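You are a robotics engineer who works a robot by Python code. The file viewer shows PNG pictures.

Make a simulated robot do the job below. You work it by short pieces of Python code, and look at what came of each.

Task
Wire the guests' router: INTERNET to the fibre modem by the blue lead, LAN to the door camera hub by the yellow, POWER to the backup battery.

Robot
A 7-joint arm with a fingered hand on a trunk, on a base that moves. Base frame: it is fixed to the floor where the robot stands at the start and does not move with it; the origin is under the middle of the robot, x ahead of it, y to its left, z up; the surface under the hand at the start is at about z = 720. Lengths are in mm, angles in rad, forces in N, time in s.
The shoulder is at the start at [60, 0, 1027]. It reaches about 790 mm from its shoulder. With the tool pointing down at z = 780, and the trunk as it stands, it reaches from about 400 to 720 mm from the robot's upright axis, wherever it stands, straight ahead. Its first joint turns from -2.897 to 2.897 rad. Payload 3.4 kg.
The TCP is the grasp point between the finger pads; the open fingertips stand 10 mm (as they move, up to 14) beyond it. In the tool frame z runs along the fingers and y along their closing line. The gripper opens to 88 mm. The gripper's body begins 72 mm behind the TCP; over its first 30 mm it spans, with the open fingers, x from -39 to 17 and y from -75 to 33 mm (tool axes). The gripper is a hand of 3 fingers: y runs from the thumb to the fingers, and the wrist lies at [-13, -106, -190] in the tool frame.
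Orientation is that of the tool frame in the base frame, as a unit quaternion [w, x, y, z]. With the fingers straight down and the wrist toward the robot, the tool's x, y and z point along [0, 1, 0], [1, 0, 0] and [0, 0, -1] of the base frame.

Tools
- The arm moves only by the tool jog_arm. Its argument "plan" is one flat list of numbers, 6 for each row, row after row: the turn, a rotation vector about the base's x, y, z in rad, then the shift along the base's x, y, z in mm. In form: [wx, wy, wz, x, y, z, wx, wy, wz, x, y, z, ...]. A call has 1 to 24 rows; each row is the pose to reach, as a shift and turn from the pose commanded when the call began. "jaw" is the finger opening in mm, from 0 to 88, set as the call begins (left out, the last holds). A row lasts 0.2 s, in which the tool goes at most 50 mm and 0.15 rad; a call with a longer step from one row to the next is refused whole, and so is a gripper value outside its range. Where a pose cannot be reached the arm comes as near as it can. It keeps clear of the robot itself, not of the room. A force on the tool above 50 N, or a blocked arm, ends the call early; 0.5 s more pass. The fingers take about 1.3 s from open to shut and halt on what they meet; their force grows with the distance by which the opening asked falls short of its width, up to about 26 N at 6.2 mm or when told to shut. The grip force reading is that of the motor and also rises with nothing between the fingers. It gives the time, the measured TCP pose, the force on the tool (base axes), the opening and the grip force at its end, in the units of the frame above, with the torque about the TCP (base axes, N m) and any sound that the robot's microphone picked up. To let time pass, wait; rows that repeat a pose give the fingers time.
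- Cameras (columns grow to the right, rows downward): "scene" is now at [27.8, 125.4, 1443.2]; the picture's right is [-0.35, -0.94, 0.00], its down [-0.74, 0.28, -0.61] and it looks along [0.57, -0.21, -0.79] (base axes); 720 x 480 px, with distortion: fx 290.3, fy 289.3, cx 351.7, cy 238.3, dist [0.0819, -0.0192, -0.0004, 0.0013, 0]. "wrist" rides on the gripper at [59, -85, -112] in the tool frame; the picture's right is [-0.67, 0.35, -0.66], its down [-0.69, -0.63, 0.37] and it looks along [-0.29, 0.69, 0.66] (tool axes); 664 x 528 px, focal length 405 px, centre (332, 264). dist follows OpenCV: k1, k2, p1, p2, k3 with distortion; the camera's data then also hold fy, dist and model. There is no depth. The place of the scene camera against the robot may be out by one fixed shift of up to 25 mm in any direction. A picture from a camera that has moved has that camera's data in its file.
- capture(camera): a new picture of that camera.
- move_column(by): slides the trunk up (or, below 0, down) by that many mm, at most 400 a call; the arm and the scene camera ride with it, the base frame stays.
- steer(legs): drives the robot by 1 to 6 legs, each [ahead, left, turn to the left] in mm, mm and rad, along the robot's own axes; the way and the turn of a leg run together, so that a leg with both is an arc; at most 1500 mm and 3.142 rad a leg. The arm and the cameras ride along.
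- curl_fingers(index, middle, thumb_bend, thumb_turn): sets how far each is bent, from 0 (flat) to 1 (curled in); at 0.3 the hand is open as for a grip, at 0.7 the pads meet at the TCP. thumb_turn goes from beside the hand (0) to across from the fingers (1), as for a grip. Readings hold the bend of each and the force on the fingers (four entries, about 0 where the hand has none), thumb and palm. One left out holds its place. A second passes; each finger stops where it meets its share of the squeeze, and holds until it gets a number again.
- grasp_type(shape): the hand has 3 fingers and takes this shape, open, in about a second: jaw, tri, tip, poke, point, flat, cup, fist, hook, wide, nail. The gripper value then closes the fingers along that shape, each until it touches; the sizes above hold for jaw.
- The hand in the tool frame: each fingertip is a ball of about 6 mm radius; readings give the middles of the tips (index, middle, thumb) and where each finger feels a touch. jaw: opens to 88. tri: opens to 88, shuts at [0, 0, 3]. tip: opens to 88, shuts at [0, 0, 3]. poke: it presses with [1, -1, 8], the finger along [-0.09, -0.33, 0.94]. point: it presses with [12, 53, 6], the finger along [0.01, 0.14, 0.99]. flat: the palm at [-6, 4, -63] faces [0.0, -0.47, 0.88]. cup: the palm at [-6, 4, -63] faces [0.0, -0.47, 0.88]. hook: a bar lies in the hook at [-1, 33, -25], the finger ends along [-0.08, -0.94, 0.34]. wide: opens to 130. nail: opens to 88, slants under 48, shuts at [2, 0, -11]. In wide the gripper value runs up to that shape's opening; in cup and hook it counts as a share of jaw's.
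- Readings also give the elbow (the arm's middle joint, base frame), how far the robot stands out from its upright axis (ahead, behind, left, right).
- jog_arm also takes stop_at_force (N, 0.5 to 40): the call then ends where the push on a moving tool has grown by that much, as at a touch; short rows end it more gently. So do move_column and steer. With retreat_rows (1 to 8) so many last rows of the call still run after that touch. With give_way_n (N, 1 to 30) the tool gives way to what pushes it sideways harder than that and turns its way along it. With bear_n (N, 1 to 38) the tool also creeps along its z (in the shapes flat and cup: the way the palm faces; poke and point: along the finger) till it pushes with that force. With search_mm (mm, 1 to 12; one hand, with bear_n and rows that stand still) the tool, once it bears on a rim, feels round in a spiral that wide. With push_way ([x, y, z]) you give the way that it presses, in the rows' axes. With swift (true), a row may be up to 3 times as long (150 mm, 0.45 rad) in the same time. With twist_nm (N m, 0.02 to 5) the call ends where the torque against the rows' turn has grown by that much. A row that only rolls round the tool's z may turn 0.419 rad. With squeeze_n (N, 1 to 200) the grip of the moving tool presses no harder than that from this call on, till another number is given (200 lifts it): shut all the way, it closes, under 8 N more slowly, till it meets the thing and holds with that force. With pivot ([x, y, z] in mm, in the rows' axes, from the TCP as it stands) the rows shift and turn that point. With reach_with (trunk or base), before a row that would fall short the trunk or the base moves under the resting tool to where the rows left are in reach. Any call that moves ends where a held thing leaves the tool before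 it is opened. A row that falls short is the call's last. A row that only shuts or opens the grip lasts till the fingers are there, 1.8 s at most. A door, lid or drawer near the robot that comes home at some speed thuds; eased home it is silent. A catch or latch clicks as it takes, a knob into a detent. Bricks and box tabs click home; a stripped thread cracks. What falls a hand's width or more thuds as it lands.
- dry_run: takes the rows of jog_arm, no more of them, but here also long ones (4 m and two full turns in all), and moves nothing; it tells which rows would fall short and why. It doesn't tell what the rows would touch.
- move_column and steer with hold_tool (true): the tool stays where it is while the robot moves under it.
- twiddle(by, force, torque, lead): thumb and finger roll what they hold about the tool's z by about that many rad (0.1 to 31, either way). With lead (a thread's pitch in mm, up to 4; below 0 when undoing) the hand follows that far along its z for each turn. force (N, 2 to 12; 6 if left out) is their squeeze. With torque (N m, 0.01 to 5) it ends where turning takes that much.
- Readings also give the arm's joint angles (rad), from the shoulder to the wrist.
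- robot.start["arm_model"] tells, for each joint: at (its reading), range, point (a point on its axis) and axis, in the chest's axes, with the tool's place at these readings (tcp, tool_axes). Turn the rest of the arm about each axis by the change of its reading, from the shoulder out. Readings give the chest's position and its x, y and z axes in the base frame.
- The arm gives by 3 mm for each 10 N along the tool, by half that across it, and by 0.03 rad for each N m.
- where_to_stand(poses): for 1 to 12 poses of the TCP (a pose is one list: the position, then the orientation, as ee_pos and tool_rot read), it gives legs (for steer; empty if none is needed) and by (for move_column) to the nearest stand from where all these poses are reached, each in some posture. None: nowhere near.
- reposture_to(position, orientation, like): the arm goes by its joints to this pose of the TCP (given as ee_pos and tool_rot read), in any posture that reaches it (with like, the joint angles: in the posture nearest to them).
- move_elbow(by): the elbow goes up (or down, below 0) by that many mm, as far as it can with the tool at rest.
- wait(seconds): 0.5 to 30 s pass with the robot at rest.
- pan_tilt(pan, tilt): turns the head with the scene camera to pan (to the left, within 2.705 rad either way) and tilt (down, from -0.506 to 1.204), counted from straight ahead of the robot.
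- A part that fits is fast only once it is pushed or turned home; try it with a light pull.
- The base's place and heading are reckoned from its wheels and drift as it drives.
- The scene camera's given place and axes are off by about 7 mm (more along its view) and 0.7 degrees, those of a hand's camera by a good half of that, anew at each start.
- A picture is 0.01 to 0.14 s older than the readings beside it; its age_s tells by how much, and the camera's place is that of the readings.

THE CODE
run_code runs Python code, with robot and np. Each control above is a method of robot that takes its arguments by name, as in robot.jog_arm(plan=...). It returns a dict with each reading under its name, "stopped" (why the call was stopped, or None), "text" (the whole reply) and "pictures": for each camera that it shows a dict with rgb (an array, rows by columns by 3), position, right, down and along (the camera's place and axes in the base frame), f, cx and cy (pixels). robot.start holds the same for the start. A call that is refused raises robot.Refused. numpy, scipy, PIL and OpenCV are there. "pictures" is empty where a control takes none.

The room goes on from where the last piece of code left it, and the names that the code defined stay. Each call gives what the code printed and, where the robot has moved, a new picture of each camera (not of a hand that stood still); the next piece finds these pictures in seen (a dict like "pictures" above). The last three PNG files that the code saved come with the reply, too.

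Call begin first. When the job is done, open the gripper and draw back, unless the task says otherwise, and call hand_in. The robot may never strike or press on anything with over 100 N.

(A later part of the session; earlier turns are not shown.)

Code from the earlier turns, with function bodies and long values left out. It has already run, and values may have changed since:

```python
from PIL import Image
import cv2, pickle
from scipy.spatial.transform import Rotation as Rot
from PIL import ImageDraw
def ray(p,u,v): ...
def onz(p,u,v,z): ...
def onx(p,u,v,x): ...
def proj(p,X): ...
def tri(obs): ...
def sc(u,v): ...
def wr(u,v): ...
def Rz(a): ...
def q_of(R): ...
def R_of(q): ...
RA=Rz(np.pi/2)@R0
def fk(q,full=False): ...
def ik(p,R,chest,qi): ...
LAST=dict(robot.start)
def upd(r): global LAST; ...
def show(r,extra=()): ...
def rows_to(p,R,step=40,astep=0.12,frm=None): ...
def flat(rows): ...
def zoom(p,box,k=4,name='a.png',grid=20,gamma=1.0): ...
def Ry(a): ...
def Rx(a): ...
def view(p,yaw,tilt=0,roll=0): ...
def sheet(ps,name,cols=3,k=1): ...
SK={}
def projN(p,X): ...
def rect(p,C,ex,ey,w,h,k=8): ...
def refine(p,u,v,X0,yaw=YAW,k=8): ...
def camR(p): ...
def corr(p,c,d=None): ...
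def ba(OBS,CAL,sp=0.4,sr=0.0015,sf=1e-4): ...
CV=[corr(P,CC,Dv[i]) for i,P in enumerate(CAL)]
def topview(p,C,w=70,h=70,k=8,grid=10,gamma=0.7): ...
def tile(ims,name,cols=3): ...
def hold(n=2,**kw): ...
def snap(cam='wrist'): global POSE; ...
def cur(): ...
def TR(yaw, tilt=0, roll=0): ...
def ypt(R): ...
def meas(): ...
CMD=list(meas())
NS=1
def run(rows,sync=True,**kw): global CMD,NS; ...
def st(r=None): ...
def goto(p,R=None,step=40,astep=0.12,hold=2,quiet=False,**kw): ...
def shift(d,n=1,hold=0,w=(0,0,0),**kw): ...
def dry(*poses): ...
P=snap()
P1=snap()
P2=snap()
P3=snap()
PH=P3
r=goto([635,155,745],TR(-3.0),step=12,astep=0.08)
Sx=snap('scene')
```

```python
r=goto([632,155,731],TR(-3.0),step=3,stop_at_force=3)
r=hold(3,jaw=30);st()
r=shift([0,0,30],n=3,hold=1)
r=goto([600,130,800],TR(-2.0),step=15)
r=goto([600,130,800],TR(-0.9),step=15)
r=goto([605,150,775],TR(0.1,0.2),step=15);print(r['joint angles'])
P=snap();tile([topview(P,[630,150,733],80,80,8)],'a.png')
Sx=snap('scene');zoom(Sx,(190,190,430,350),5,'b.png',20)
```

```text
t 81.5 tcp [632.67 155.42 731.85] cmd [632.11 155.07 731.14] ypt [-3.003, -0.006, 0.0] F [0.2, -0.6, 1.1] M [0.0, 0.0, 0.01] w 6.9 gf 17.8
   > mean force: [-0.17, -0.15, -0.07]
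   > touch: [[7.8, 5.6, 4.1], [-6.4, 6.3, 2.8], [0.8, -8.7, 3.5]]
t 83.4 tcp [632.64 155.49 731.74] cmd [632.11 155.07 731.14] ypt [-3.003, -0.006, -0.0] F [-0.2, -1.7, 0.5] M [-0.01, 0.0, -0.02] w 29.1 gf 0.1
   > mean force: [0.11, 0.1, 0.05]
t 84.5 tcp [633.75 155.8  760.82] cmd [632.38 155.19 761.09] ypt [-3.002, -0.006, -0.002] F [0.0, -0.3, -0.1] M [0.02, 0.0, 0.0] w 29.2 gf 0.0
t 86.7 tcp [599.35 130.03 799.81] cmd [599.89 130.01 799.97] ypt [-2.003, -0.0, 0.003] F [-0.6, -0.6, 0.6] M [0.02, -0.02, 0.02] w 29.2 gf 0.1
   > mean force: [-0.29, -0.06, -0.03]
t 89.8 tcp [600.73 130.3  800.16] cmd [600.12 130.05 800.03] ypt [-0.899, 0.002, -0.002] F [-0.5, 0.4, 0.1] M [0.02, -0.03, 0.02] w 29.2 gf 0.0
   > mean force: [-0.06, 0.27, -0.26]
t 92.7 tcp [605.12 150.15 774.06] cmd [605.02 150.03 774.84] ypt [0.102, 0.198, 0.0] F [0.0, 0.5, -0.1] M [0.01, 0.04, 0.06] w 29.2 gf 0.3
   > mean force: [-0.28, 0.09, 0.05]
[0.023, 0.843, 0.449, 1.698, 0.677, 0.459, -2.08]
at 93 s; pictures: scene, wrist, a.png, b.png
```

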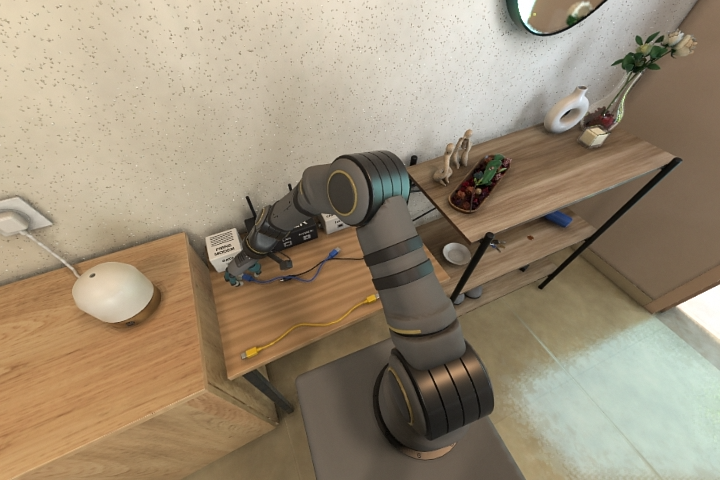

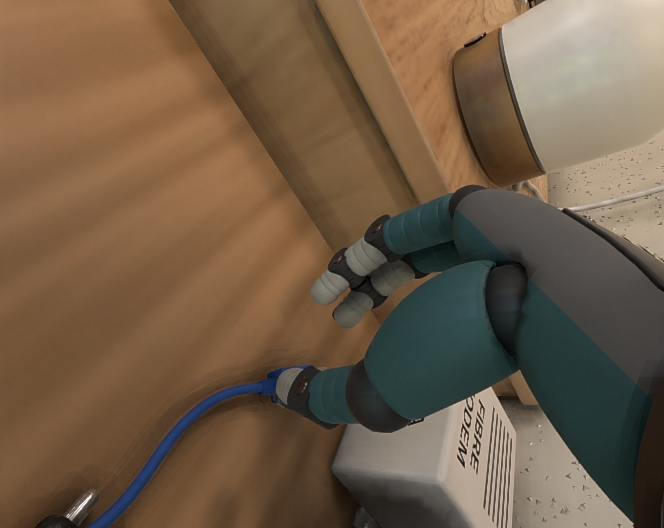

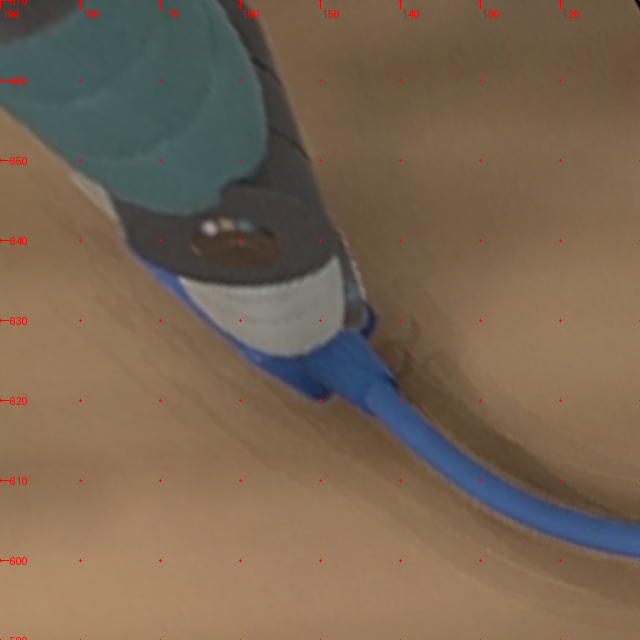

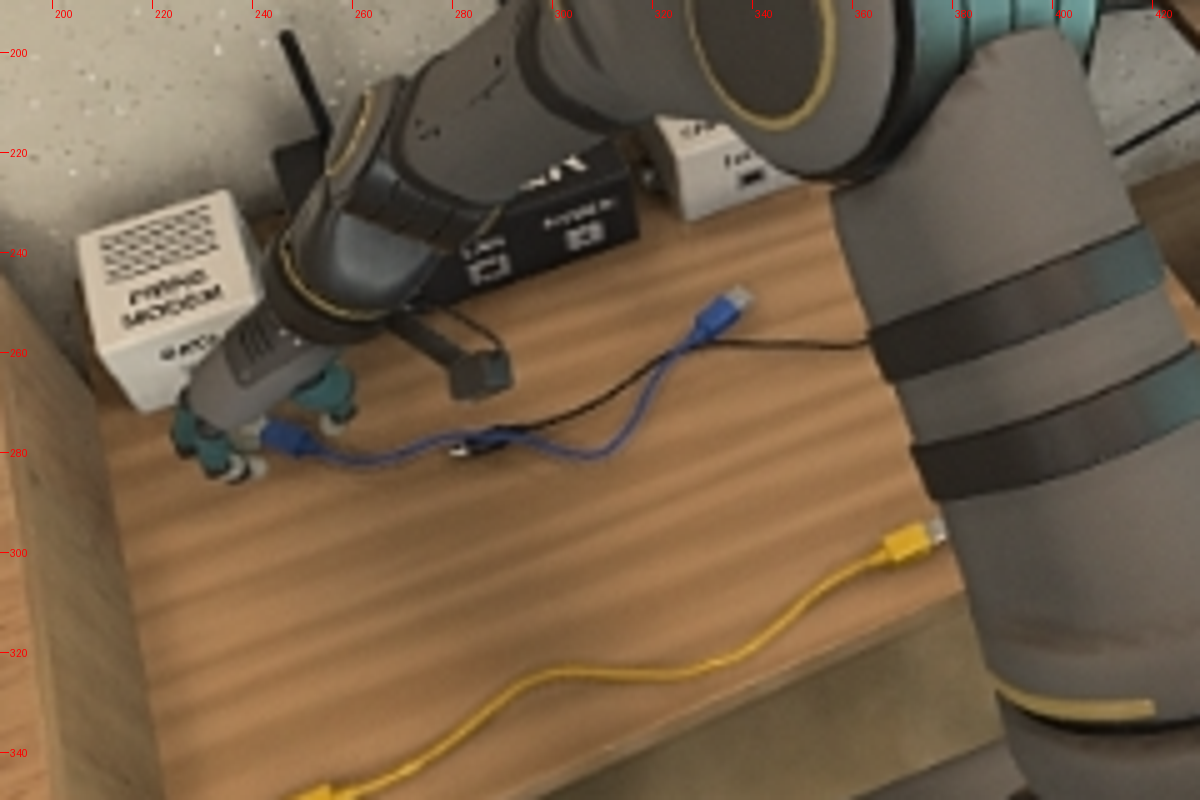

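```python
def box_edges(x0,x1,hy,hz):
    c=[np.array([x,y,z]) for x in (x0,x1) for y in (-hy,hy) for z in (-hz,hz)]
    return [(c[i],c[j]) for i in range(8) for j in range(i+1,8) if bin(i^j).count('1')==1]
# plug frame: origin at the middle of the body, x toward the tip, z up
PLUG={'rj':box_edges(-11.8,11.8,7.6,6.4)+box_edges(11.8,23.3,5.9,4)+[(np.array([-21.,0,0]),np.array([-11.8,0,0]))],
      'dc':box_edges(-12,12,5.5,5.5)+box_edges(12,21.5,2.7,2.7)+[(np.array([-22.,0,0]),np.array([-12,0,0]))]}
def wire(P,c,R,kind='rj',half=60,k=5,gamma=0.7):
    u0,v0=np.round(proj(P,c)).astype(int);b=(u0-half,v0-half,u0+half,v0+half);im=zoom(P,b,k,None,10,gamma);d=ImageDraw.Draw(im)
    for a,e in PLUG[kind]:
        A=(proj(P,c+R@a)-b[:2]+.5)*k;E=(proj(P,c+R@e)-b[:2]+.5)*k;d.line([*A,*E],fill=(0,255,0))
    return im
r=goto([640,170,785],TR(0.4,0.2),step=15);Pa=snap()
r=goto([645,175,775],TR(0.8,0.2),step=15);Pb=snap();print(r['joint angles'])
tile([topview(P,[638,158,733],70,70,8) for P in (Pa,Pb)],'a.png')
```

```text
t 93.8 tcp [639.07 170.4  784.53] cmd [639.85 170.07 784.92] ypt [0.403, 0.195, -0.0] F [0.4, 0.0, 0.4] M [-0.01, -0.02, 0.02] w 29.2 gf 0.1
   > mean force: [0.16, 0.37, 0.51]
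t 95.3 tcp [645.01 175.38 774.27] cmd [645.   175.06 774.88] ypt [0.801, 0.195, 0.0] F [0.6, 0.2, -0.4] M [-0.01, 0.03, 0.02] w 29.2 gf 0.1
   > mean force: [0.01, 0.02, -0.25]
[-0.182, 1.258, 0.368, 0.84, 0.321, 1.239, -2.238]
at 95 s; pictures: scene, wrist, a.png
```

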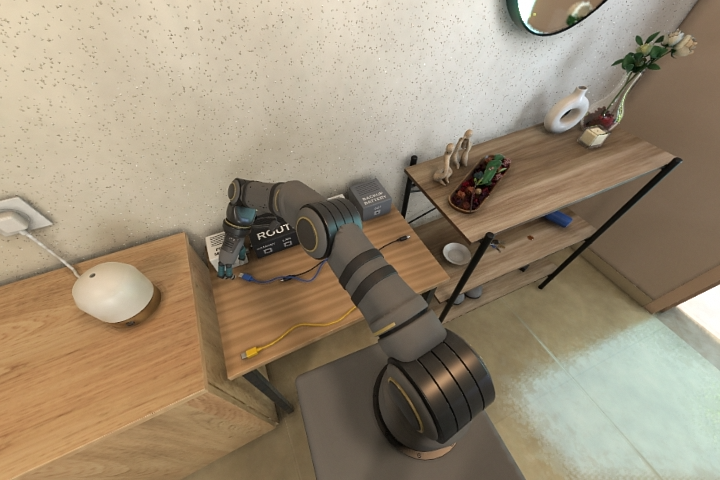

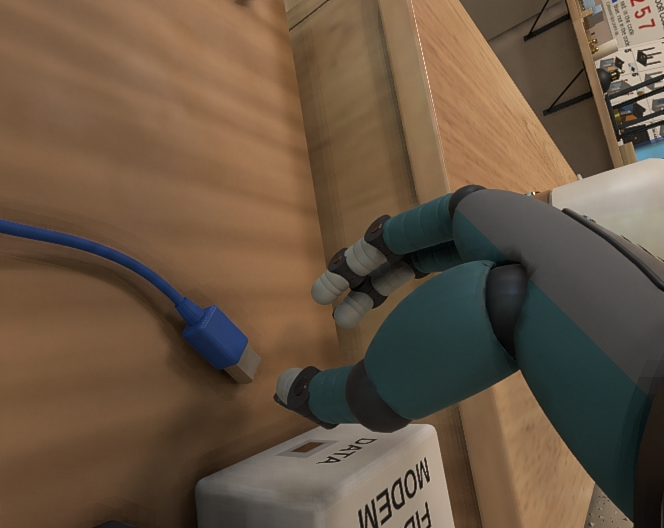

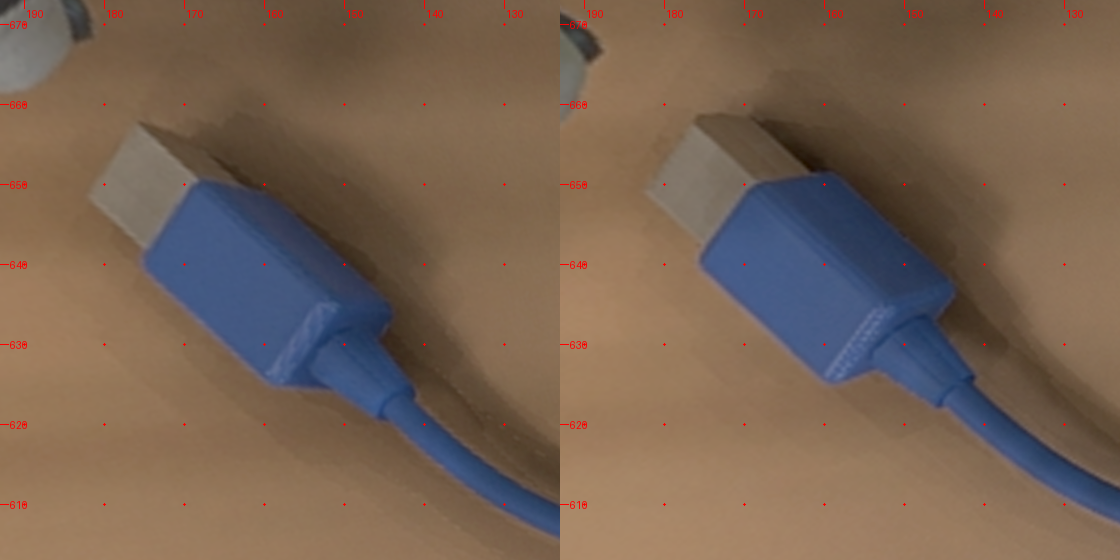

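```python
from scipy.optimize import minimize
def PR(yaw,pitch=0,roll=0): return Rz(yaw)@Ry(-pitch)@Rx(roll)
def rbox(hx,hy,hz,r,n=4):
    d=[np.array([np.cos(a)*np.cos(b),np.sin(a)*np.cos(b),np.sin(b)]) for a in np.linspace(0,np.pi/2,n) for b in np.linspace(0,np.pi/2,n)]
    return np.array([(np.array([hx-r,hy-r,hz-r])+r*v)*np.array([sx,sy,sz]) for v in d for sx in(-1,1) for sy in(-1,1) for sz in(-1,1)])
def cone(x0,r0,x1,r1): return np.array([[x,r*np.cos(a),r*np.sin(a)] for x,r in((x0,r0),(x1,r1)) for a in np.linspace(0,2*np.pi,16,endpoint=False)])
def parts(kind,dm=None):
    if kind=='rj':
        dm=DIM['rj'] if dm is None else dm
        return [rbox(dm[0],dm[1],dm[2],1.3),cone(-dm[0],dm[3],-dm[0]-dm[5],dm[4])],rbox(5.9,5.85,4,.3)+[dm[0]+5.7,0,0]
DIM={'rj':np.array([11.8,7.6,6.4,4.2,3.0,9.5])}
def colmask(rgb,col):
    a=rgb.astype(float)+4;R,G,B=a[...,0],a[...,1],a[...,2];S=R+G+B
    if col=='blue': return np.clip(((B-np.maximum(R,G))/S-0.03)/0.1,0,1)
    if col=='yellow': return np.clip(((G-B)/S-0.17)/0.1,0,1)
def render(P,c,R,ps,b,k=4):
    m=np.zeros(((b[3]-b[1])*k,(b[2]-b[0])*k),np.uint8)
    for V in ps:
        uv=(projN(P,c+V@R.T)-b[:2]+.5)*k-.5
        cv2.fillConvexPoly(m,cv2.convexHull(np.round(uv*16).astype(np.int32)),255,cv2.LINE_AA,4)
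    return m
def outline(P,c,R,kind='rj',half=55,k=6,gamma=0.7):
    u0,v0=np.round(proj(P,c)).astype(int);b=np.array([u0-half,v0-half,u0+half,v0+half]);im=zoom(P,b,k,None,10,gamma);d=ImageDraw.Draw(im)
    ps,mt=parts(kind)
    for V,col in [(v,(0,255,0)) for v in ps]+[(mt,(255,0,255))]:
        uv=(projN(P,c+V@R.T)-b[:2]+.5)*k;h=cv2.convexHull(uv.astype(np.float32))[:,0];d.line([tuple(x) for x in h]+[tuple(h[0])],fill=col)
    return im
def fitsil(Ps,x0,col='blue',kind='rj',free=(0,1,2,3,4,5),valid=None,dims=False,frames=None,prior=None):
    x0=np.array(x0,float);data=[]
    for i,P in enumerate(Ps):
        c,R=x0[:3],PR(*x0[3:6])
        if frames: c,R=frames[i][0]+frames[i][1]@c,frames[i][1]@R
        u0,v0=np.round(proj(P,c)).astype(int);b=np.array([max(u0-65,0),max(v0-65,0),min(u0+65,664),min(v0+65,528)])
        M=colmask(P['rgb'][b[1]:b[3],b[0]:b[2]],col)
        near=cv2.dilate(render(P,c,R,parts(kind)[0],b,1),np.ones((15,15),np.uint8))>0
        if valid is not None: near&=valid[i][b[1]:b[3],b[0]:b[2]]
        data.append((P,b,cv2.GaussianBlur(M,(0,0),.7),near))
    sc=np.array([1,1,1,.05,.05,.05]);free=list(free)
    def unpack(z):
        x=x0.copy();x[free]+=z[:len(free)]*sc[free];return x,(DIM[kind]+z[len(free):] if dims else None)
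    def f(z):
        x,dm=unpack(z);ps,mt=parts(kind,dm);out=[]
        for i,(P,b,M,near) in enumerate(data):
            c,R=x[:3],PR(*x[3:6])
            if frames: c,R=frames[i][0]+frames[i][1]@c,frames[i][1]@R
            m=render(P,c,R,ps,b,4).astype(np.float32)/255
            if (P['position']-c)@R[:,0]>11.8: m*=1-render(P,c,R,[mt[mt[:,0]>14].tolist()+[[11.8,y,z] for y in(-5.85,5.85) for z in(-4,4)]] and [np.vstack([mt[mt[:,0]>14],[[11.8,y,z] for y in(-5.85,5.85) for z in(-4,4)]])],b,4)/255.
            m=cv2.GaussianBlur(cv2.resize(m,M.shape[::-1],interpolation=cv2.INTER_AREA),(0,0),.9)
            out.append((m-M)[near])
        out.append(z*(0.15 if prior is None else np.array(prior)));return np.concatenate(out)
    z=np.zeros(len(free)+(6 if dims else 0))
    for it in range(25):
        r0=f(z);J=np.stack([(f(z+h)-f(z-h))/.3 for h in np.eye(len(z))*.15],1);w=1/np.sqrt(1+(r0/.5)**2)
        dz=-np.linalg.solve((J*w[:,None]).T@J+1e-2*np.eye(len(z)),(J*w[:,None]).T@r0);z+=dz*min(1,1.5/np.abs(dz).max())
        if np.abs(dz).max()<.01: break
    x,dm=unpack(z);print('fit',x[:3],np.round(x[3:],3).tolist(),dm,'res',round(float((f(z)**2).sum()),1))
    return (x,dm) if dims else x
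x,dm=fitsil([CV[i] for i in (0,1,3,4,10,11)],[670.3,17.3,726.5,1.54,0,0],dims=True)
DIM['rj']=dm
xl=fitsil([Pa,Pb],[637,163,726.5,.8,0,0])
tile([outline(P,xl[:3],PR(*xl[3:])) for P in (Pa,Pb)]+[outline(CV[0],x[:3],PR(*x[3:]))],'a.png')
```

```text
fit [669.39  17.14 726.93] [1.507, 0.024, -0.032] [11.67  6.97  6.1   4.55  0.66 21.54] res 162.5
fit [638.05 161.79 729.05] [0.818, 0.012, -0.198] None res 169.5
at 95 s; pictures: a.png
```

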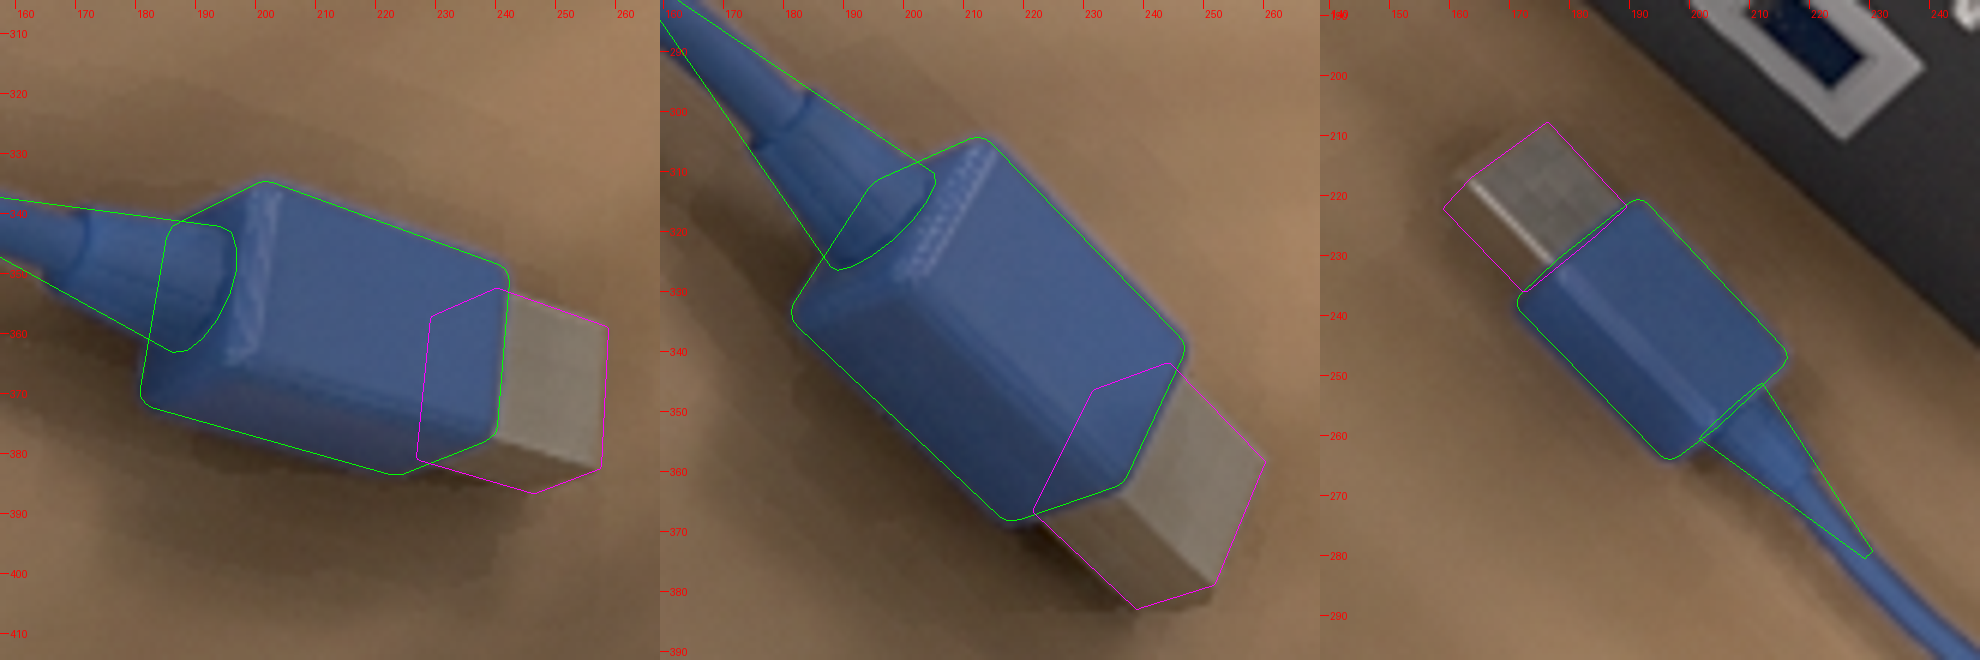

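```python
MET=np.array([[x,y,z] for x in (11.8,23.3) for y in(-5.85,5.85) for z in(-4,4)])
def parts(kind,dm=None):
    dm=DIM[kind] if dm is None else dm
    if kind=='rj': return [rbox(dm[0],dm[1],dm[2],1.3),cone(-dm[0],4.2,-dm[0]-9.5,3.0)],MET
    return [rbox(dm[0],dm[1],dm[2],2.8),cone(-dm[0],4.0,-dm[0]-10,2.6)],np.vstack([cone(12,2.75,19.5,2.75),cone(19.5,2.75,21.5,1.2)])
DIM={'rj':np.array([11.8,7.4,6.3]),'dc':np.array([12,5.5,5.5])}
def fitsil(Ps,x0,col='blue',kind='rj',free=(0,1,2,3,4,5),valid=None,dims=False,frames=None,prior=0.15):
    x0=np.array(x0,float);sc=np.array([1,1,1,.05,.05,.05]);free=list(free)
    def pose(x,i):
        c,R=x[:3],PR(*x[3:6])
        return (frames[i][0]+frames[i][1]@c,frames[i][1]@R) if frames else (c,R)
    def unpack(z):
        x=x0.copy();x[free]+=z[:len(free)]*sc[free];return x,(DIM[kind]+z[len(free):] if dims else None)
    def prep(x,dil):
        data=[]
        for i,P in enumerate(Ps):
            c,R=pose(x,i);u0,v0=np.round(proj(P,c)).astype(int);b=np.array([max(u0-75,0),max(v0-75,0),min(u0+75,664),min(v0+75,528)])
            M=colmask(P['rgb'][b[1]:b[3],b[0]:b[2]],col)
            near=cv2.dilate(render(P,c,R,parts(kind)[0],b,1),np.ones((dil,dil),np.uint8))>0
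            near&=render(P,c,R,[cone(-23,4.5,-34,8)],b,1)==0
            if valid is not None: near&=valid[i][b[1]:b[3],b[0]:b[2]]
            data.append((P,b,cv2.GaussianBlur(M,(0,0),.7),near))
        return data
    def f(z):
        x,dm=unpack(z);ps,mt=parts(kind,dm);out=[]
        for i,(P,b,M,near) in enumerate(data):
            c,R=pose(x,i);m=render(P,c,R,ps,b,4).astype(np.float32)/255
            if (P['position']-c)@R[:,0]>11.8: m*=1-render(P,c,R,[mt],b,4)/255.
            m=cv2.GaussianBlur(cv2.resize(m,M.shape[::-1],interpolation=cv2.INTER_AREA),(0,0),.9)
            out.append((m-M)[near])
        out.append(z*np.array(prior));return np.concatenate(out)
    z=np.zeros(len(free)+(3 if dims else 0))
    for dil in (21,9):
        data=prep(unpack(z)[0],dil)
        for it in range(15):
            r0=f(z);J=np.stack([(f(z+h)-f(z-h))/.3 for h in np.eye(len(z))*.15],1);w=1/np.sqrt(1+(r0/.5)**2)
            dz=-np.linalg.solve((J*w[:,None]).T@J+1e-2*np.eye(len(z)),(J*w[:,None]).T@r0);z+=dz*min(1,1.5/np.abs(dz).max())
            if np.abs(dz).max()<.02: break
    x,dm=unpack(z);print('fit',x[:3],np.round(x[3:],3).tolist(),dm if dims else '','res',round(float((f(z)**2).sum()),1))
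    return (x,dm) if dims else x
x,dm=fitsil([CV[i] for i in (0,3,4,10,11)],[670.3,17.3,726.5,1.54,0,0],dims=True)
DIM['rj']=dm
xl=fitsil([Pa,Pb],[637,163,726.5,.8,0,0])
for P in (Pa,Pb): fitsil([P],xl)
xh=fitsil([PH],[0,0,3,0,0,np.pi],frames=[(PH['tcp'],PH['Rt'])])
tile([outline(P,xl[:3],PR(*xl[3:])) for P in (Pa,Pb)]+[outline(CV[0],x[:3],PR(*x[3:]))],'a.png')
```

```text
fit [669.34  17.02 727.01] [1.51, 0.006, 0.008] [11.75  6.86  6.21] res 35.3
fit [638.08 161.87 728.92] [0.83, -0.014, -0.215]  res 23.9
fit [637.36 160.25 731.09] [0.842, -0.059, -0.204]  res 4.9
fit [638.29 161.   730.3 ] [0.847, -0.045, -0.191]  res 6.5
fit [-9.13 20.31 28.76] [-0.484, -0.076, 2.941]  res 364.8
at 95 s; pictures: a.png
```

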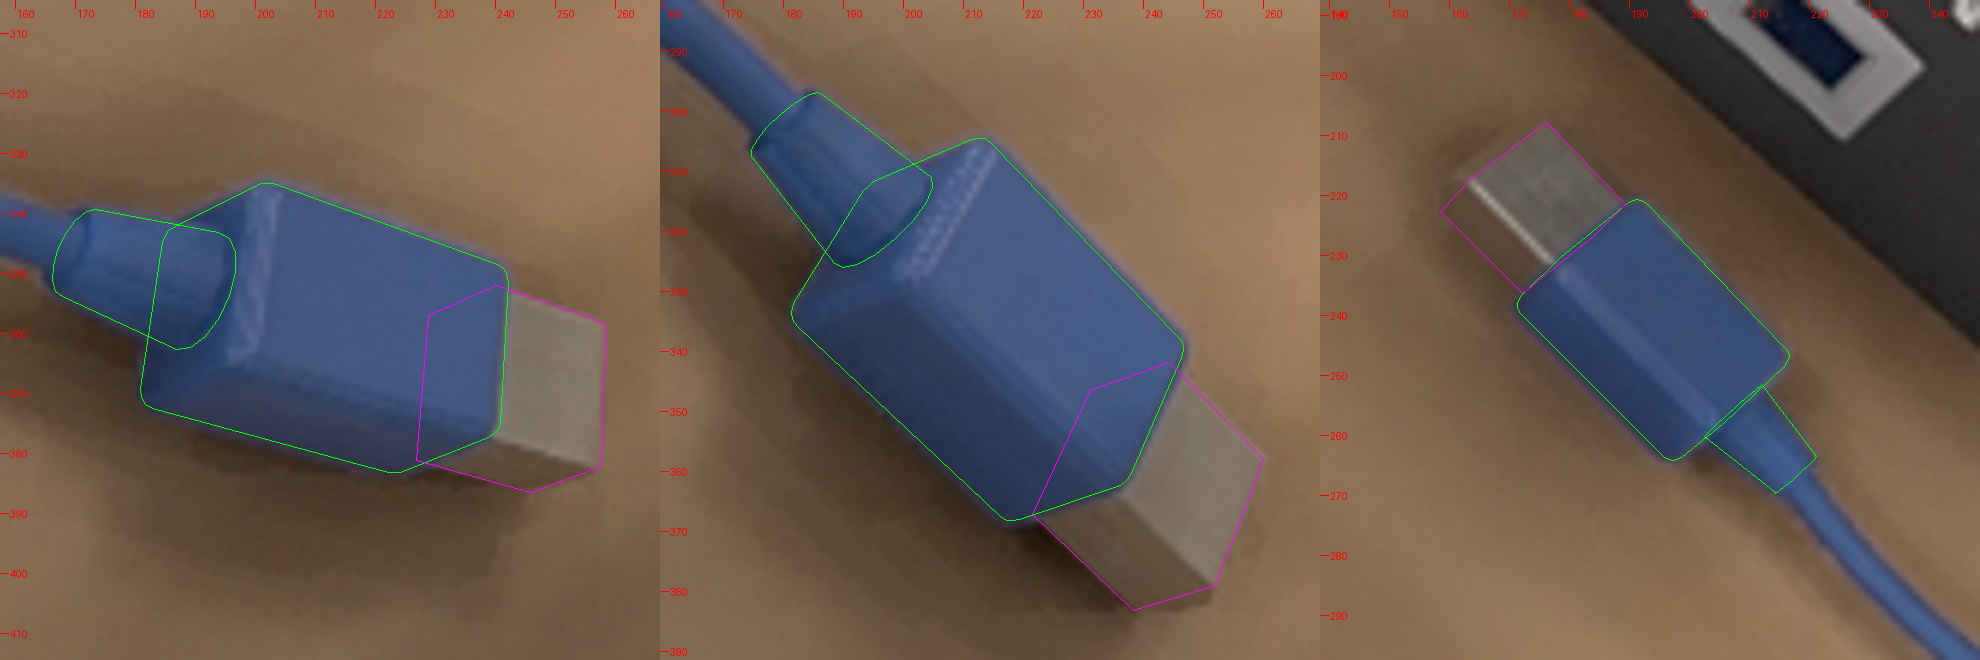

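```python
def grasp(c,yaw,tilt=0.2,roll=0,back=1.3,zc=None,sq=22):
    R=TR(yaw,tilt,roll);c=np.array(c,float)-back*np.array([np.cos(yaw),np.sin(yaw),0])
    if zc: c[2]=zc
    p=c-R@np.array([0,-0.8,3.])
    goto(p+[0,0,22],R,step=12,quiet=True)
    r=goto(p,R,step=3,stop_at_force=3)
    if r['stopped']: shift([0,0,1.],hold=1)
    Pg=snap()
    r=hold(3,jaw=0,squeeze_n=sq);st();print(r['fingertips'],r['finger forces'])
    return Pg
Pg=grasp(xl[:3],0.835,0.2,-0.1,zc=728.7)
P2=snap()
r=shift([0,0,16],n=4,hold=2);print(r['fingertips'],r['finger forces'])
P3=snap()
tile([zoom(P,(260,280,380,400),5,None,10,.7) for P in (Pg,P2,P3)],'a.png')
```

```text
t 98.7 tcp [635.95 160.84 733.8 ] cmd [635.95 160.84 733.8 ] ypt [0.832, 0.204, -0.099] F [0.9, -0.7, 0.5] M [-0.05, 0.0, 0.01] w 29.3 gf 0.0
   > mean force: [-0.49, 0.25, 2.66]
   > stopped in row 10: the force on the tool changed by as much as was asked; the commanded pose now lies on the row's line, as far along as the tool got
t 99.2 tcp [636.29 161.11 734.77] cmd [636.12 160.98 734.79] ypt [0.833, 0.203, -0.099] F [0.0, 0.9, -0.4] M [0.0, 0.01, 0.01] w 29.3 gf 0.1
t 101.0 tcp [636.31 161.23 734.89] cmd [636.12 160.98 734.79] ypt [0.832, 0.204, -0.099] F [-0.1, 0.0, 0.9] M [-0.04, -0.03, -0.01] w 7.2 gf 21.5
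   > mean force: [0.02, 0.07, 0.16]
   > touch: [[6.8, 6.6, 3.2], [-3.8, 6.5, 3.7], [0.7, -8.4, 3.0]]
[[8.0, 10.1, 3.4], [-4.0, 9.9, 4.5], [1.0, -10.5, 3.1]] [8.4, 13.4, 0.1, 0.0, 22.1, 0.0]
t 102.4 tcp [636.75 161.36 750.47] cmd [636.33 161.1  750.68] ypt [0.832, 0.203, -0.1] F [-0.3, 0.5, 0.2] M [0.0, 0.02, -0.03] w 7.2 gf 21.9
   > mean force: [0.01, -0.17, -0.03]
   > touch: [[8.8, 6.2, 3.2], [-4.2, 8.3, 3.2], [0.9, -7.7, 2.9]]
[[8.0, 10.1, 3.4], [-4.0, 9.9, 4.5], [1.0, -10.5, 3.1]] [9.3, 14.2, 0.0, 0.0, 23.2, 0.0]
at 102 s; pictures: scene, wrist, a.png
```

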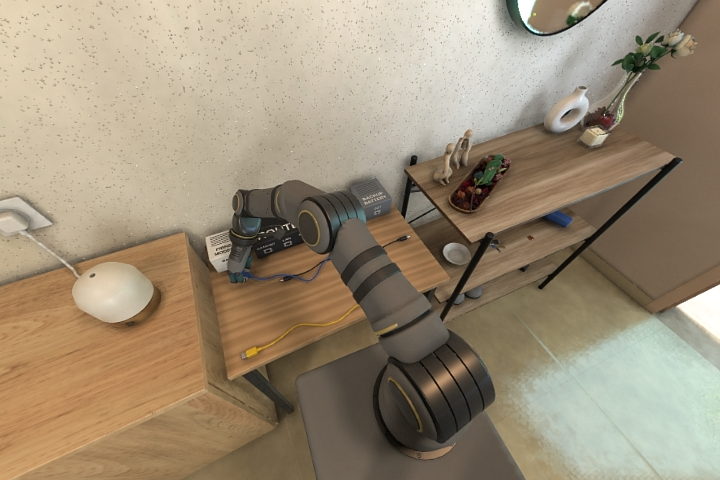

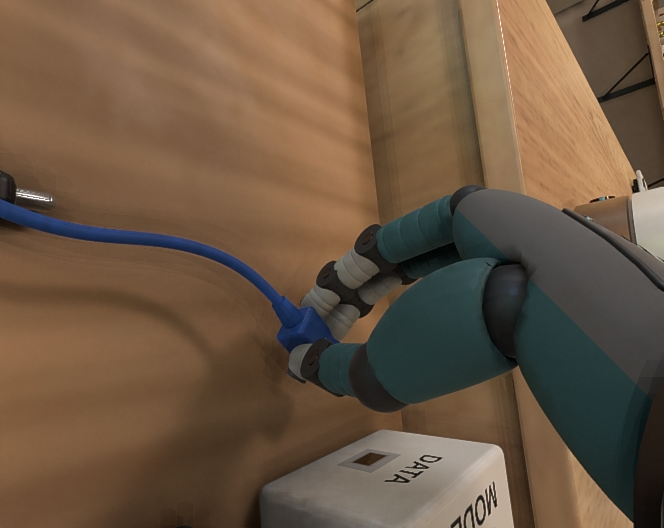

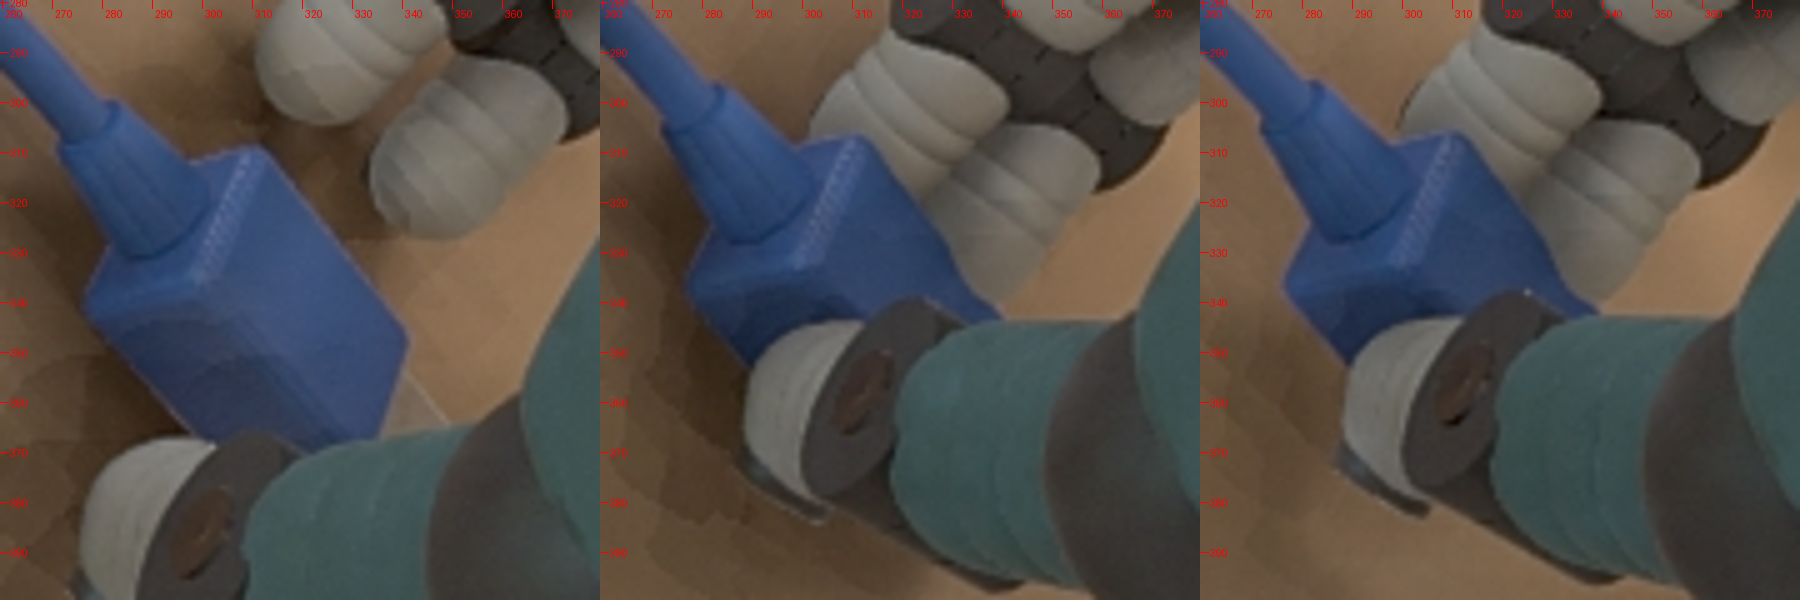

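```python
def polymask(*polys):
    m=np.ones((528,664),np.uint8)
    for p in polys: cv2.fillPoly(m,[np.array(p,np.int32)],0)
    return m>0
def HF(P): return (P['tcp'],P['Rt']@RA.T)
def inhand(P,x0,valid,col='blue',kind='rj',prior=(.3,.3,.6,.15,.15,.15),free=(0,1,2,3,4,5)):
    x=fitsil([P],x0,col,kind,valid=[valid],frames=[HF(P)],prior=np.array(prior)[list(free)],free=free)
    t,R=HF(P);return x,outline(P,t+R@x[:3],R@PR(*x[3:]),kind)
def tohand(P,c,R):
    t,Rh=HF(P);a=Rot.from_matrix(Rh.T@R).as_euler('ZYX');return np.r_[Rh.T@(c-t),a[0],-a[1],a[2]]
x0=tohand(Pg,xl[:3],PR(*xl[3:]));print(x0)
xg,i1=inhand(Pg,x0,polymask([(272,380),(285,365),(308,363),(322,367),(360,360),(360,420),(270,420)]))
V=polymask([(285,356),(296,342),(312,340),(322,335),(333,340),(365,340),(365,420),(280,420)],[(322,316),(345,316),(345,345),(328,338)])
xh,i2=inhand(P3,xg+[0,1,0,0,0,0],V)
tile([i1,i2],'a.png')
```

```text
[ 1.15 -0.54 -5.96  0.02 -0.22 -0.11]
fit [-1.63 -2.16 -4.63] [0.064, -0.26, -0.089]  res 5.3
fit [-2.32 -0.95 -4.79] [0.065, -0.282, -0.104]  res 3.0
at 102 s; pictures: a.png
```

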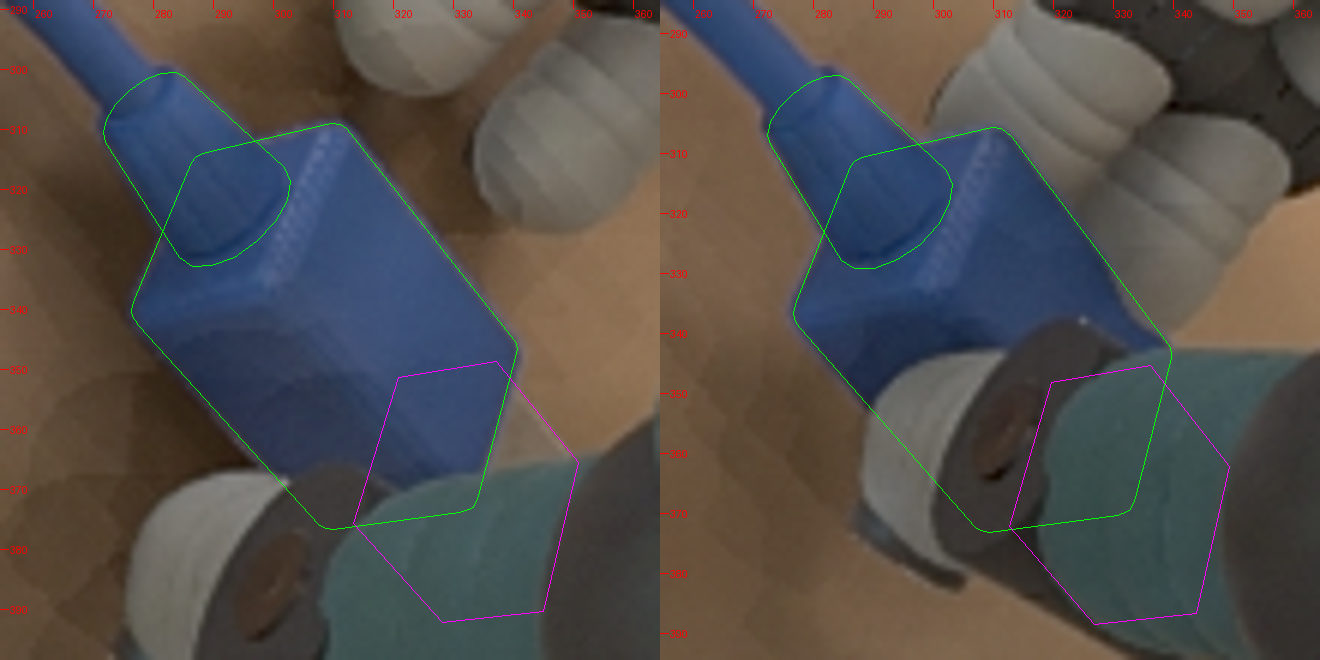

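```python
YAW=0.06;NX=np.array([np.cos(YAW),np.sin(YAW),0]);NY=np.array([-np.sin(YAW),np.cos(YAW),0]);NZ=np.array([0,0,1.])
TIP={'rj':23.3,'dc':21.5}
def pose_for(sock,xh,gap,kind='rj',dy=0,dz=0,Rp=None):
    Rp=Rz(YAW) if Rp is None else Rp
    Rh=Rp@PR(*xh[3:]).T;tip=SK[sock]-gap*NX+dy*NY+dz*NZ;c=tip-Rp@np.array([TIP[kind],0,0])
    return c-Rh@xh[:3],Rh@RA
def tipnow(sock,xh,kind='rj',pose=None):
    p,R=pose or meas();Rh=R@RA.T;t=p+Rh@(xh[:3]+PR(*xh[3:])@np.array([TIP[kind],0,0]))-SK[sock]
    return np.array([t@NX,t@NY,t[2]])
def slide(x,y):
    d=np.array([61.5,87.2,-114.]);x=np.array(x,float);x[:3]+=d*(y-x[1])/d[1];return x
def sockview(P,n,k=10):
    a=rect(P,SK[n],-NY,-NZ,44,36,k);im=Image.fromarray((255*(a/255.)**.7).astype(np.uint8));d=ImageDraw.Draw(im);cx,cy=22*k,18*k
    d.rectangle([cx-11.2*k,cy-9.2*k,cx+11.2*k,cy+9.2*k],outline='lime');d.line([cx-20,cy,cx+20,cy],fill='lime');d.line([cx,cy-20,cx,cy+20],fill='lime');return im
XH=slide(xh,-0.4);print(XH)
p,R=pose_for('modem',XH,25);print(p,ypt(R))
r=goto(p,R,step=8,astep=0.07);print(r['joint angles'],r['fingertips'])
P=snap();xh2,i2=inhand(P,xh,V);print(slide(xh2,-0.4),tipnow('modem',XH))
tile([i2,sockview(P,'modem')],'a.png')
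```

```text
[-1.93 -0.4  -5.51  0.07 -0.28 -0.1 ]
[641.71 190.12 749.72] [-0.037, 0.272, 0.126]
t 105.6 tcp [640.99 190.85 749.28] cmd [641.53 190.3  749.61] ypt [-0.039, 0.27, 0.13] F [-0.5, -0.5, 0.0] M [0.02, 0.04, 0.02] w 6.7 gf 22.0
   > mean force: [0.26, 0.23, -0.12]
   > touch: [[6.8, 7.6, 2.4], [-3.6, 5.3, 3.4], [2.6, -7.3, 3.3]]
[0.103, 1.086, 0.634, 1.559, 0.707, 0.267, -2.18] [[6.8, 10.8, 3.1], [-4.0, 9.2, 2.6], [3.4, -11.4, 2.7]]
fit [-2.93 -0.69 -5.09] [-0.042, -0.301, -0.032]  res 45.4
[-2.72 -0.4  -5.48 -0.04 -0.3  -0.03] [-25.69   0.77  -0.49]
at 106 s; pictures: scene, wrist, a.png
```

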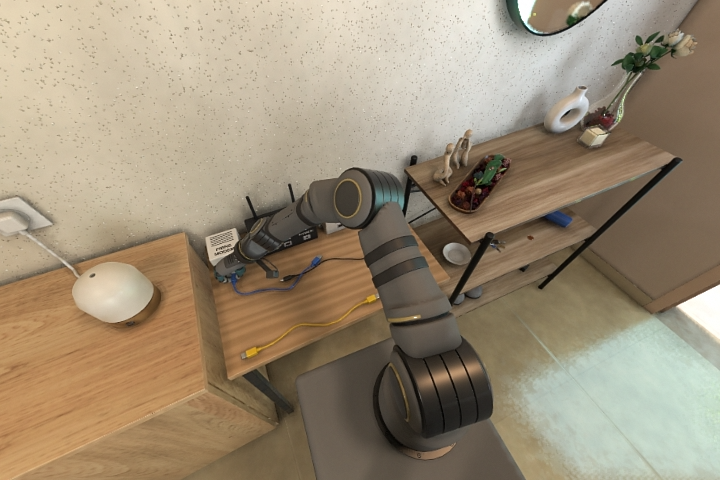

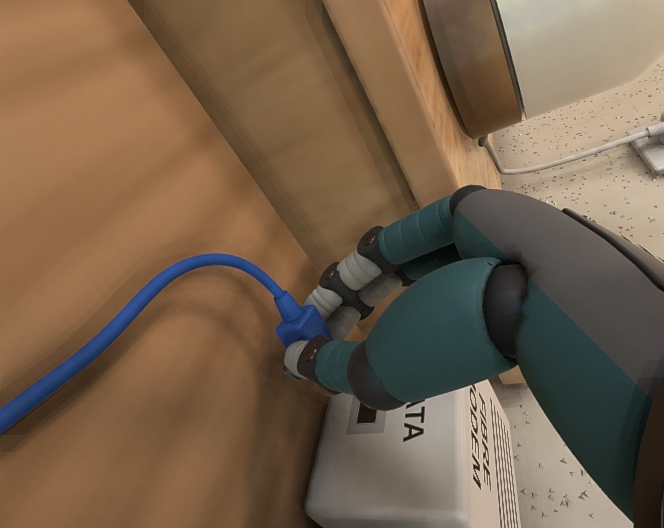

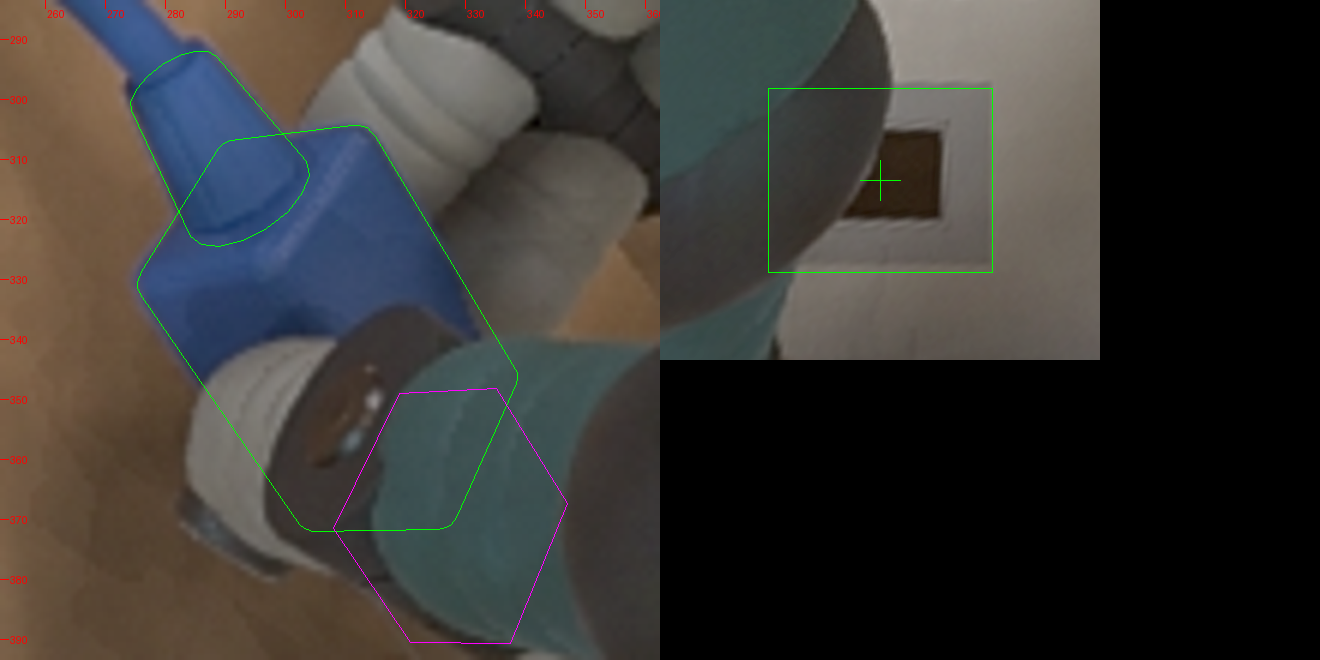

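```python
r=upd(robot.wait(seconds=1.5));st();print(r['fingertips'],r['finger forces'])
P4=snap()
V=polymask([(281,352),(292,338),(309,337),(319,331),(331,337),(365,337),(365,420),(276,420)],[(322,316),(345,316),(345,345),(326,336)])
xa,i1=inhand(P,xh2,V);xb,i2=inhand(P4,xh2,V)
tile([i1,i2],'a.png')
```

```text
t 107.2 tcp [641.07 190.88 749.29] cmd [641.53 190.3  749.61] ypt [-0.039, 0.27, 0.13] F [0.7, 0.2, 0.7] M [-0.01, 0.01, -0.04] w 6.7 gf 21.9
   > mean force: [0.27, 0.16, -0.15]
   > touch: [[8.4, 7.4, 3.0], [-5.4, 6.8, 2.3], [2.4, -8.3, 3.0]]
[[6.8, 10.8, 3.1], [-4.3, 9.9, 3.1], [1.9, -11.3, 3.7]] [9.5, 13.7, 0.0, 0.0, 23.4, 0.0]
fit [-3.09 -0.92 -4.96] [-0.04, -0.314, -0.049]  res 2.7
fit [ 0.01 -2.09 -4.21] [-0.301, -0.081, -0.418]  res 23.8
at 108 s; pictures: scene, wrist, a.png
```

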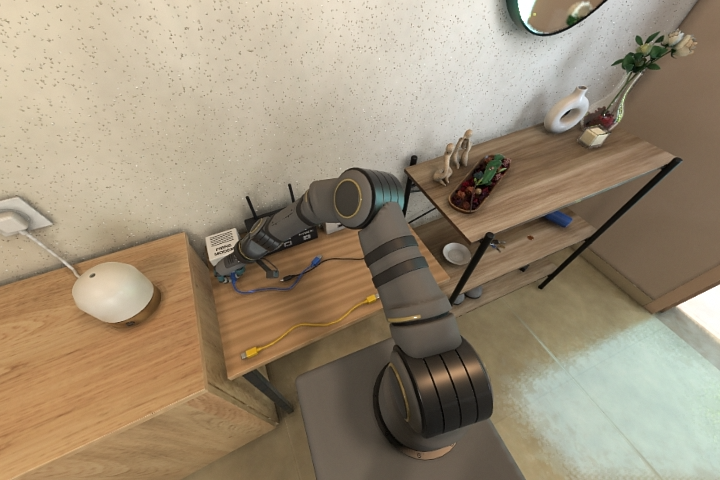

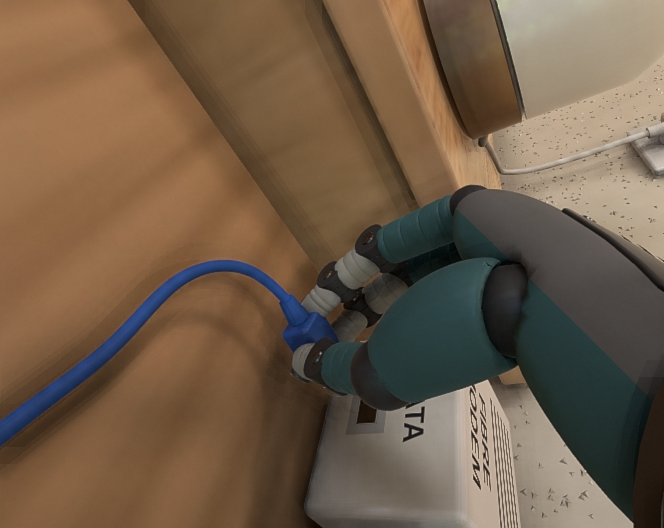

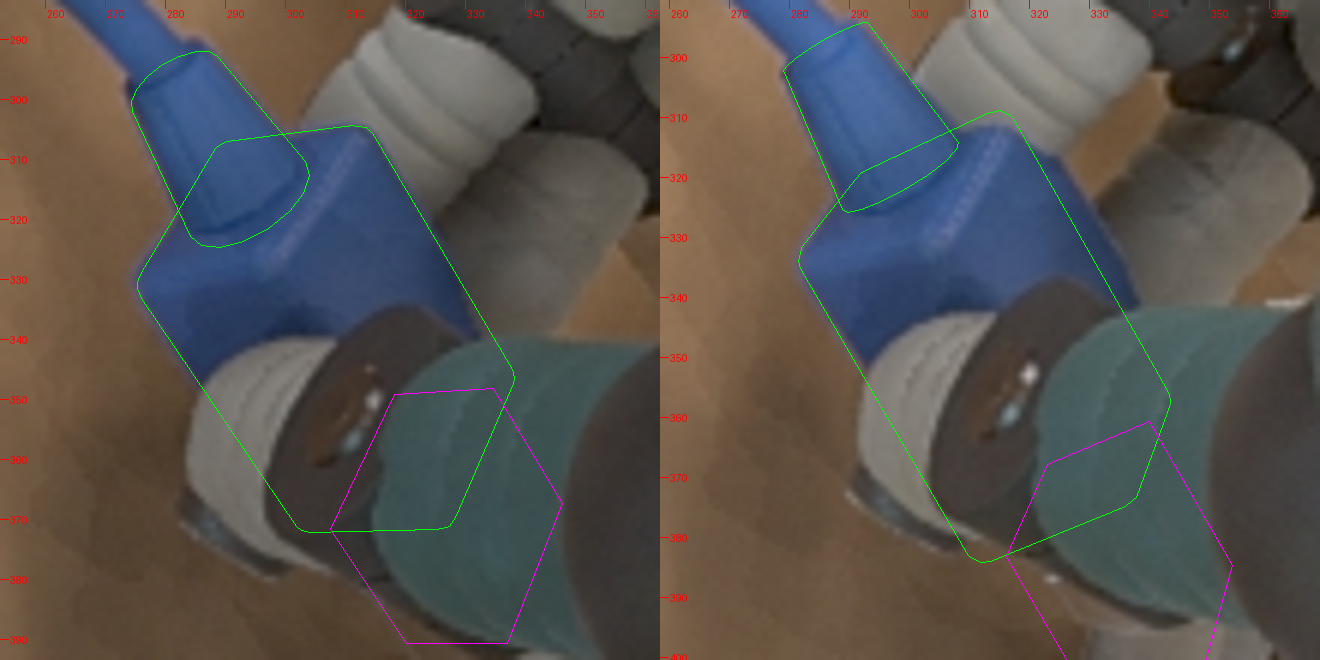

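```python
ims=[]
for i in range(6):
    r=upd(robot.wait(seconds=0.5));Q=snap();print(r['t'],r['fingertips'],r['finger forces'],r['grip_width']);ims.append(zoom(Q,(260,270,380,390),4,None,10,.7))
tile(ims,'a.png')
```

```text
108.1 [[7.1, 9.9, 3.0], [-7.9, 11.1, 4.1], [-0.9, -10.8, 2.9]] [7.2, 12.9, 0.0, 0.1, 20.2, 0.0] 6.8
108.6 [[7.1, 9.9, 3.0], [-7.9, 11.1, 4.1], [-0.9, -10.8, 2.9]] [7.3, 12.9, 0.1, 0.0, 20.2, 0.0] 6.8
109.1 [[7.1, 9.9, 3.0], [-7.9, 11.1, 4.1], [-0.9, -10.8, 2.9]] [7.2, 12.9, 0.0, 0.0, 20.2, 0.1] 6.8
109.7 [[8.2, 9.6, 1.9], [-7.9, 11.1, 4.1], [-0.9, -10.8, 2.9]] [6.6, 13.9, 0.0, 0.0, 20.4, 0.0] 6.7
110.2 [[8.2, 9.6, 1.9], [-7.3, 11.1, 3.7], [-0.9, -10.8, 2.9]] [6.6, 13.9, 0.0, 0.0, 20.5, 0.0] 6.7
110.7 [[8.2, 9.6, 1.9], [-7.6, 11.6, 3.4], [0.5, -9.9, 3.0]] [7.4, 13.8, 0.0, 0.0, 21.3, 0.0] 6.8
at 111 s; pictures: scene, wrist, a.png
```

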